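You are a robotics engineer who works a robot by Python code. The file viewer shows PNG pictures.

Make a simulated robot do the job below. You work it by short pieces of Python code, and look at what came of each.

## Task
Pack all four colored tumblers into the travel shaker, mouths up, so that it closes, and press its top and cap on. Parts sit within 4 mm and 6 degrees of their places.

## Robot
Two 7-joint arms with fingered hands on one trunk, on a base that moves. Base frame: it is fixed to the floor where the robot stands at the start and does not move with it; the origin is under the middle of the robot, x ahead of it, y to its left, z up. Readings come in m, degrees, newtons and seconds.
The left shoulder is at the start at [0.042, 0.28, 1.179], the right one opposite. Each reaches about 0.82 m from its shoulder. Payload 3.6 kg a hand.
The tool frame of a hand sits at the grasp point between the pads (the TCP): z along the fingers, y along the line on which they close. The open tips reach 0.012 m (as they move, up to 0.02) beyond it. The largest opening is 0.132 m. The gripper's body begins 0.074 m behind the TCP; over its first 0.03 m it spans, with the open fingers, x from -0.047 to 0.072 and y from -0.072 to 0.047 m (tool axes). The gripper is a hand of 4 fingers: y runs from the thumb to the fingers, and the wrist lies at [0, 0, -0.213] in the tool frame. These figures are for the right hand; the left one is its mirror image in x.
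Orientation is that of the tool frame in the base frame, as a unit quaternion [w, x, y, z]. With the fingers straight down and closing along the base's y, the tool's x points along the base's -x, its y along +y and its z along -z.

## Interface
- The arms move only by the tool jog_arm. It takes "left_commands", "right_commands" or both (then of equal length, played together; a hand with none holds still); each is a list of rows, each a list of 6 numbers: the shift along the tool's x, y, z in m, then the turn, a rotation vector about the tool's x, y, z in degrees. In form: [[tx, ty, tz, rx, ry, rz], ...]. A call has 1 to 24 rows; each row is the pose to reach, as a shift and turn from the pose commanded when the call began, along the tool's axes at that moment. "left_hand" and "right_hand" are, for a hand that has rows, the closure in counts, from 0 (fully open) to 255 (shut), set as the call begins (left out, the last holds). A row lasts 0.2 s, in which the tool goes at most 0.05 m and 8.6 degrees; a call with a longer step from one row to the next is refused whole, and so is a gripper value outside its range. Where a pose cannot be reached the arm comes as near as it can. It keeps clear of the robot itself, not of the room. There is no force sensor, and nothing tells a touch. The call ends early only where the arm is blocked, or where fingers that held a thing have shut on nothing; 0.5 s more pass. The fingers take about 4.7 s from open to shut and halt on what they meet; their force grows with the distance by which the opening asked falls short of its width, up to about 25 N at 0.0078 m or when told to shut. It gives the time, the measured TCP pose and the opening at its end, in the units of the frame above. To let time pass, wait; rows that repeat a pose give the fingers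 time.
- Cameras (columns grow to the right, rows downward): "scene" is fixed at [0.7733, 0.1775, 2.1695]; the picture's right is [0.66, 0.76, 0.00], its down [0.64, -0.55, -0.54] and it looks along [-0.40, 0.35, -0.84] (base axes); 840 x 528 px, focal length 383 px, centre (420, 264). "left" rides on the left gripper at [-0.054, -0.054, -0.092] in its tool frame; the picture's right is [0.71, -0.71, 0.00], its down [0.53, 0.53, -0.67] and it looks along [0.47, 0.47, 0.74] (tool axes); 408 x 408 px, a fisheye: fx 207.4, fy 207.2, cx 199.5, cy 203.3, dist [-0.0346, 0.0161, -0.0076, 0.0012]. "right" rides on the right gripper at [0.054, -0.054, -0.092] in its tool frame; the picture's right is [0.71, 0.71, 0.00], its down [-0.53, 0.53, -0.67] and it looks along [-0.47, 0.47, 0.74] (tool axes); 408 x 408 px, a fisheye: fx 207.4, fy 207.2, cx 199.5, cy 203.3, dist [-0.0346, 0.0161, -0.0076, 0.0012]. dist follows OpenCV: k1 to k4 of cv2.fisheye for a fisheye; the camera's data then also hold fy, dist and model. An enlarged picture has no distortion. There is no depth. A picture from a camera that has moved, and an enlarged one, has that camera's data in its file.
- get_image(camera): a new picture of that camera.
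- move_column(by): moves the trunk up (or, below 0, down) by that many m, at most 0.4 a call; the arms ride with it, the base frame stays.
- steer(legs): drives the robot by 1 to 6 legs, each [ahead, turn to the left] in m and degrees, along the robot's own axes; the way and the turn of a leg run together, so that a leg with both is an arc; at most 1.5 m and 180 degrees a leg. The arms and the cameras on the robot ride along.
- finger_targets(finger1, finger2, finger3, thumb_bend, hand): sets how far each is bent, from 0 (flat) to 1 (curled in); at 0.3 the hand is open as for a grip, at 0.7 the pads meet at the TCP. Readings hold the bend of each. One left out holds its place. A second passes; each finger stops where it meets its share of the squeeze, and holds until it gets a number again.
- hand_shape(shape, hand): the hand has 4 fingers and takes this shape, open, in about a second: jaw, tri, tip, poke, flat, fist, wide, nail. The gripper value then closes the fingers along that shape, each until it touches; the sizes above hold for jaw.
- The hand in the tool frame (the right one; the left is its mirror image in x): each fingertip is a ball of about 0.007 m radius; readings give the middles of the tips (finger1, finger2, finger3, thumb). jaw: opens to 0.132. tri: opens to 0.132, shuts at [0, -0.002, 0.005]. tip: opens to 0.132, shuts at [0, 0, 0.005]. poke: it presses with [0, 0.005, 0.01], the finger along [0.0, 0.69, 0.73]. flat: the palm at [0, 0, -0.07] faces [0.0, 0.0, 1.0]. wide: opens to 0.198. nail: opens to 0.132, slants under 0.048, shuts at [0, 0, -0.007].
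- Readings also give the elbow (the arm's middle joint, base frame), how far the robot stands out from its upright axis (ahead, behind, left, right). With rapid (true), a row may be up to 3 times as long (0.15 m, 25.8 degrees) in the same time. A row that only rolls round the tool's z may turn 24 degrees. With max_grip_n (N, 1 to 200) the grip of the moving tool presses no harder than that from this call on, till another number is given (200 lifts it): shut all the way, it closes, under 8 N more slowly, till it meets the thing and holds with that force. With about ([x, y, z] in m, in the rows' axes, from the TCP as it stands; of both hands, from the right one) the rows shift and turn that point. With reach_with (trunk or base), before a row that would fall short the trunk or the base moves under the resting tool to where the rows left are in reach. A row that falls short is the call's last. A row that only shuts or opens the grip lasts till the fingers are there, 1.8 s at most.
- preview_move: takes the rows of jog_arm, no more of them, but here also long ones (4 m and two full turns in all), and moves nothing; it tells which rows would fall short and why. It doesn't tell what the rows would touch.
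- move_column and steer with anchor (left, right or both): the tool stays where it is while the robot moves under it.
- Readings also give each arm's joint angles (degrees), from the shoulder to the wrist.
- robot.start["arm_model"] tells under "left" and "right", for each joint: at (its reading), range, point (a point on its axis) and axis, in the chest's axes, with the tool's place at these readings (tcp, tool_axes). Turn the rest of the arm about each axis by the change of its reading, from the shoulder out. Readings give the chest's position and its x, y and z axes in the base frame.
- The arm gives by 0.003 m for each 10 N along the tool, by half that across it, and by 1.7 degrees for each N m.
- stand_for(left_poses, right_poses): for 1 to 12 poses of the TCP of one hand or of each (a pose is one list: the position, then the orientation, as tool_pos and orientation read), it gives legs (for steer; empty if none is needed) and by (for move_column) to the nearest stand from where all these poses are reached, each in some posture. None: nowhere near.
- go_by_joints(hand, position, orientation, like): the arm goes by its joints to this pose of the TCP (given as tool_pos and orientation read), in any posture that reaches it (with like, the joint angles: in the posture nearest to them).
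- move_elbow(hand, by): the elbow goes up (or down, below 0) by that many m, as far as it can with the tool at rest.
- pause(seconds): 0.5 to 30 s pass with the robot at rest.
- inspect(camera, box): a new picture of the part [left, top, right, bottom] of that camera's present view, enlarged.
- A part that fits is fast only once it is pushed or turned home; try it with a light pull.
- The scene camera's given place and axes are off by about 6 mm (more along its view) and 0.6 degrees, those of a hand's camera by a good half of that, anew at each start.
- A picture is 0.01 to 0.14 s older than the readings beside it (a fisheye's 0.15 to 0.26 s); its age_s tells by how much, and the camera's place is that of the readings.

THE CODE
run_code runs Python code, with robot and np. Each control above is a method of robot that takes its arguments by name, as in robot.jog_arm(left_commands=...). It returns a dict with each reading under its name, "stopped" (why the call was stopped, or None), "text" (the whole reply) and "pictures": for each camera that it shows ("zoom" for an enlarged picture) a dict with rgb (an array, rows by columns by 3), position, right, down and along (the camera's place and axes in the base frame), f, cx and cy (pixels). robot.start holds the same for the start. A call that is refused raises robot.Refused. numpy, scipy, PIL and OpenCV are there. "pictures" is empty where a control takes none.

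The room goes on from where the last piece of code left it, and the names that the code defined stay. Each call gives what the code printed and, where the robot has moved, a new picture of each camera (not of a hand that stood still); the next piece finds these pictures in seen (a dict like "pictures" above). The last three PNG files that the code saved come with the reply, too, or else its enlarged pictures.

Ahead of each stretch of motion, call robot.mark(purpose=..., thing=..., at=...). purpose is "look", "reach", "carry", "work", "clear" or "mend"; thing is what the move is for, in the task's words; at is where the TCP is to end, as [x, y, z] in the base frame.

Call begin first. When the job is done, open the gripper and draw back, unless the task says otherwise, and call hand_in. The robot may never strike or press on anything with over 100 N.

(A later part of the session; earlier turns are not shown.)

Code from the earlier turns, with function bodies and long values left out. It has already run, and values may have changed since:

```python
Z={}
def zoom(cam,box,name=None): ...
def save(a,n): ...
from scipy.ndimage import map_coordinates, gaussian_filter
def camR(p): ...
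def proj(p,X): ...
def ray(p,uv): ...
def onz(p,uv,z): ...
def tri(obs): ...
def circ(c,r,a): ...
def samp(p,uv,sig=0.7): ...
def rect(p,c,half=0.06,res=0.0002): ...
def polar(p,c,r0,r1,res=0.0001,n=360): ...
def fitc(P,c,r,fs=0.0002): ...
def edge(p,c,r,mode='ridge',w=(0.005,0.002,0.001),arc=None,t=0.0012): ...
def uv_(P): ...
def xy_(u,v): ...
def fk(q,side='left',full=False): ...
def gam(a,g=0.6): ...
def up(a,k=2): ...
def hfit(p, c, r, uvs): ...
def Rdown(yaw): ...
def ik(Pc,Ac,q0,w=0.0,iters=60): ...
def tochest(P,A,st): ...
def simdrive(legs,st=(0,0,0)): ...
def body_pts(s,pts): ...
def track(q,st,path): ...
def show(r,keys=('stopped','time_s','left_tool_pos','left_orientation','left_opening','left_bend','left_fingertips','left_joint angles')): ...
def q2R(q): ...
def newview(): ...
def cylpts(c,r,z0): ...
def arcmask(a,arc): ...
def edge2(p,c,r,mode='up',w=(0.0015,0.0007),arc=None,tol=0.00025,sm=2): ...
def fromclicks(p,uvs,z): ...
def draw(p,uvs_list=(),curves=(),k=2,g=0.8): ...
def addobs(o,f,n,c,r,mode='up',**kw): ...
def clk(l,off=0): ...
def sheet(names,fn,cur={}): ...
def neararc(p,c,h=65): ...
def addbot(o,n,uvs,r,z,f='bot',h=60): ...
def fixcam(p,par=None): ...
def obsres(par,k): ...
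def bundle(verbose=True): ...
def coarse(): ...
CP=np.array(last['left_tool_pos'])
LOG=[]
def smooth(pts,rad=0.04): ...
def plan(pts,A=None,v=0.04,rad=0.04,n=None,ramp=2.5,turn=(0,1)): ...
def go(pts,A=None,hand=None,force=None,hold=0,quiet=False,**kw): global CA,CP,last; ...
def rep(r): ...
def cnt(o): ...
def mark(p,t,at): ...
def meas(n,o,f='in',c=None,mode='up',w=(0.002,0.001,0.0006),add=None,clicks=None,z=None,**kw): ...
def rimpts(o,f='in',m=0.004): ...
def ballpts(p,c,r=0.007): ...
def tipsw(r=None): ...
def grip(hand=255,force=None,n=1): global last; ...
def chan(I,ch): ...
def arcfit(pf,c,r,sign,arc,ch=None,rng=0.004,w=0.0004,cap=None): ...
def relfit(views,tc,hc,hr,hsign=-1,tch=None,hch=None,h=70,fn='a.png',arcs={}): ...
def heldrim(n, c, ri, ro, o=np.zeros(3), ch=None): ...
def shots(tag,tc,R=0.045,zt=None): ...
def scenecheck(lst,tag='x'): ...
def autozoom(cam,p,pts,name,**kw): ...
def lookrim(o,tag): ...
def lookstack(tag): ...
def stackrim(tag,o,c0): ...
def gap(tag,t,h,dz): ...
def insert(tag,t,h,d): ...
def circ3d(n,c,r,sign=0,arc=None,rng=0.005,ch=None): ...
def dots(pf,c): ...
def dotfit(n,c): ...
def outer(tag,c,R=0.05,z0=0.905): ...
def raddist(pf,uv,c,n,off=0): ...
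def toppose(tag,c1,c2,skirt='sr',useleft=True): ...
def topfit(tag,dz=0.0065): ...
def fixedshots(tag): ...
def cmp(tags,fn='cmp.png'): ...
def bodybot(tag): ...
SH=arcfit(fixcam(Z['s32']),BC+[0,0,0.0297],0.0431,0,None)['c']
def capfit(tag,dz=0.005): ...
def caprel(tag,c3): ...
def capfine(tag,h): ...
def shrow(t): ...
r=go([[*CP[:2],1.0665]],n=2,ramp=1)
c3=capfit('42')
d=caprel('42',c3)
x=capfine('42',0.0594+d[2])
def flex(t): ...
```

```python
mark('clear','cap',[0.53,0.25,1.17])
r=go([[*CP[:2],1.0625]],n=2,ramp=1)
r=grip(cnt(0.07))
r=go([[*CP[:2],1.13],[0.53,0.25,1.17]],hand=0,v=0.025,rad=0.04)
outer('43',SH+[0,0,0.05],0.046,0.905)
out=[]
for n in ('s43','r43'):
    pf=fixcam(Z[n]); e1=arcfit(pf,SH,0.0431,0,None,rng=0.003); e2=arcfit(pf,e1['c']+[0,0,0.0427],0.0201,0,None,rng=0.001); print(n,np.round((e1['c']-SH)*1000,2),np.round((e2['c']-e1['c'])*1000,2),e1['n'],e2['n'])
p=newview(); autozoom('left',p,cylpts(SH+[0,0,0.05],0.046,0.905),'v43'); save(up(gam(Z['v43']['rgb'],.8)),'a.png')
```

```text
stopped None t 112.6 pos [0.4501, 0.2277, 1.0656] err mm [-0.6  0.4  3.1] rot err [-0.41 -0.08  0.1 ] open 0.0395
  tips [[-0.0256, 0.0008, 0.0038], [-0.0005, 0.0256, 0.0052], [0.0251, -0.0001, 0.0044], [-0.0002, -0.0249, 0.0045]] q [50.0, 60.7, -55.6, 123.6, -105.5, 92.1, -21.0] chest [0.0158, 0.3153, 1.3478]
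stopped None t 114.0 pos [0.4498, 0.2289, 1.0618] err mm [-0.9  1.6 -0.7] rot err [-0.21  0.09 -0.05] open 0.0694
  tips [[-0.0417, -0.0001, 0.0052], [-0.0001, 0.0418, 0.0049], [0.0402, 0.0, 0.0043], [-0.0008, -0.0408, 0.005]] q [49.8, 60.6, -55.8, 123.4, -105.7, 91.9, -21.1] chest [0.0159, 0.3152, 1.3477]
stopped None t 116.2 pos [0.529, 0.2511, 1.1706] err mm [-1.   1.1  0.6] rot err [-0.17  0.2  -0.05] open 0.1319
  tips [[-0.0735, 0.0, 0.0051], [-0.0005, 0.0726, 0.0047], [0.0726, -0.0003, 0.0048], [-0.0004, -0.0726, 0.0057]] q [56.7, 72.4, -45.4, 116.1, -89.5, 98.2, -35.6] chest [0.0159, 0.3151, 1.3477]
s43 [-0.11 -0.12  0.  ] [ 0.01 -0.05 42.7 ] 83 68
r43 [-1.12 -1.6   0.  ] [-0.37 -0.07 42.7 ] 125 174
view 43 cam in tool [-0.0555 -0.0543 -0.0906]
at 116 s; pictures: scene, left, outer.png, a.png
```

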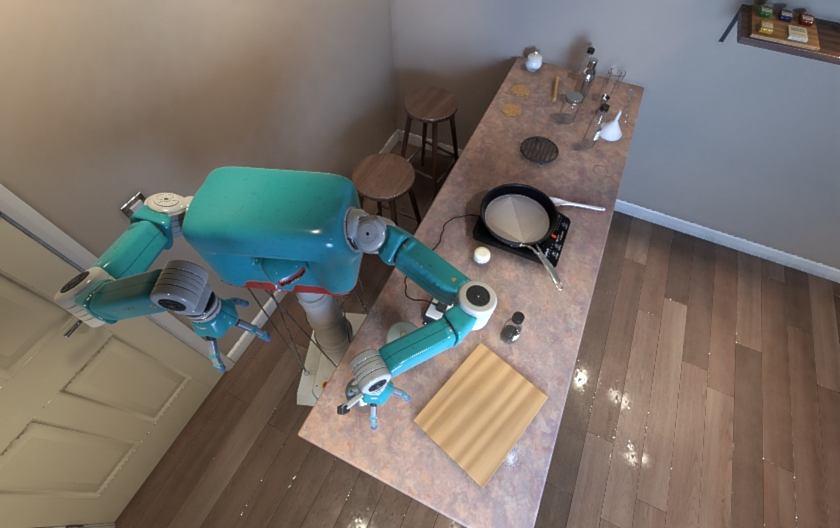

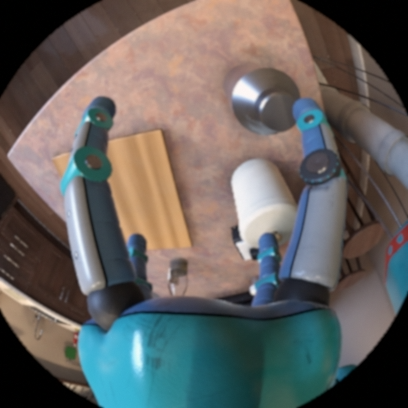

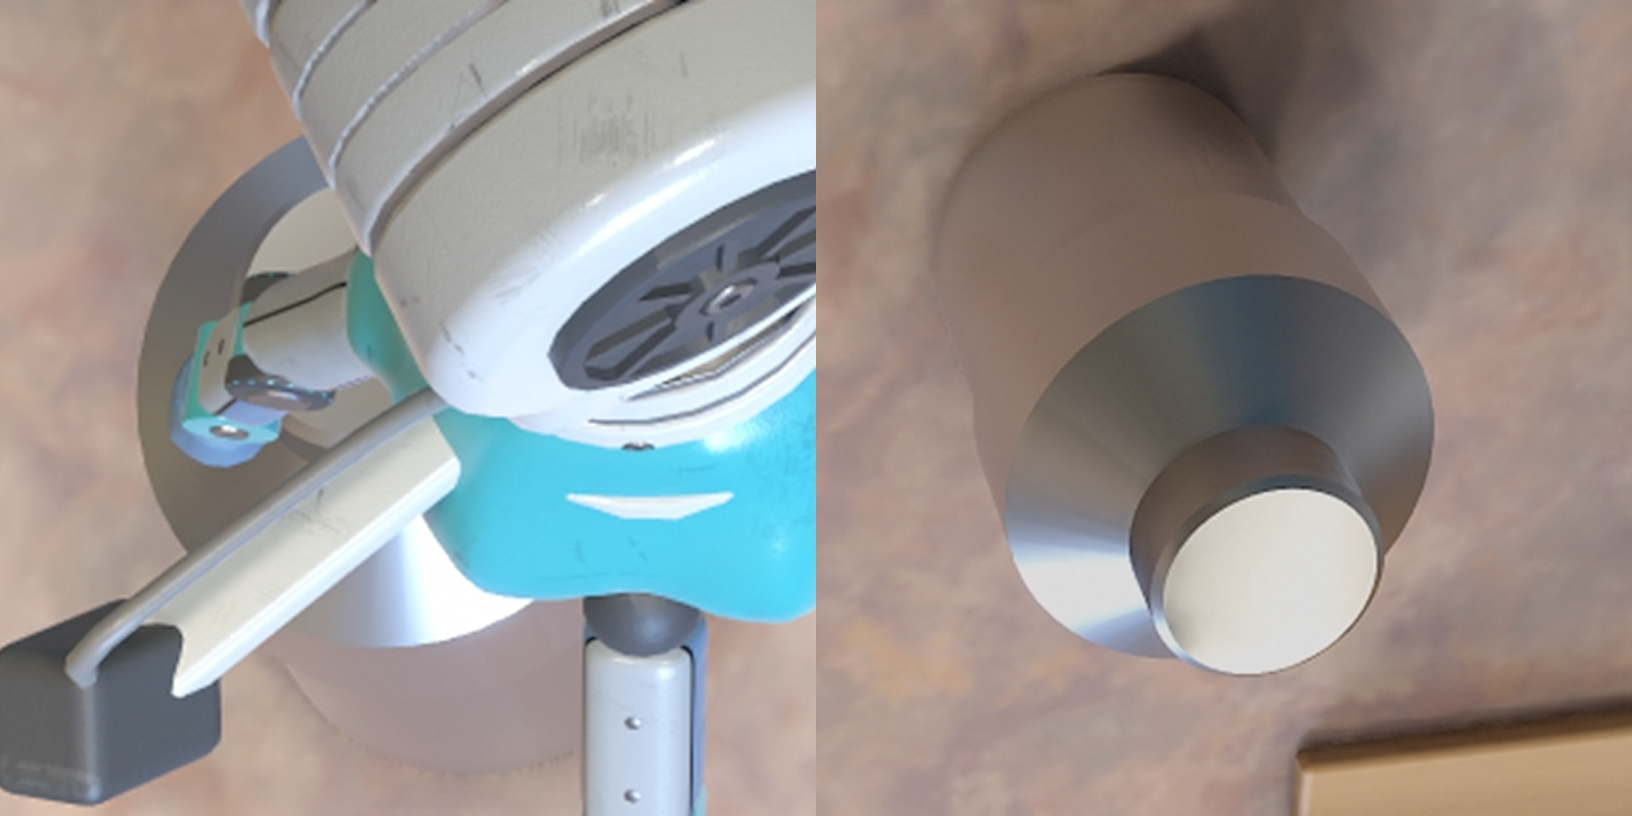

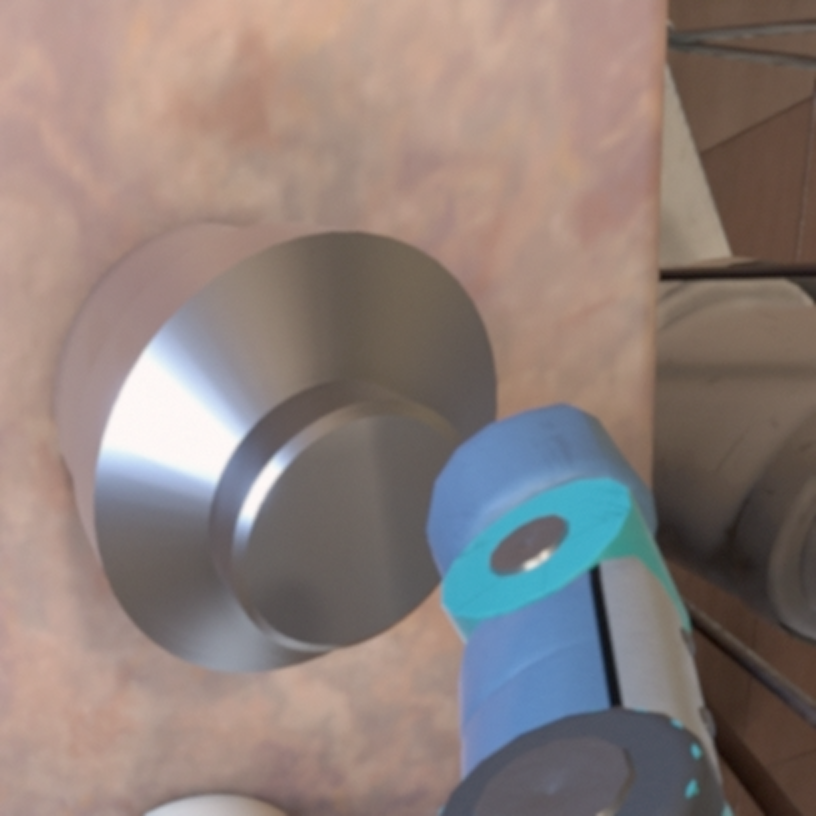

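Request:
hand_in()

```text
Handed in.
```

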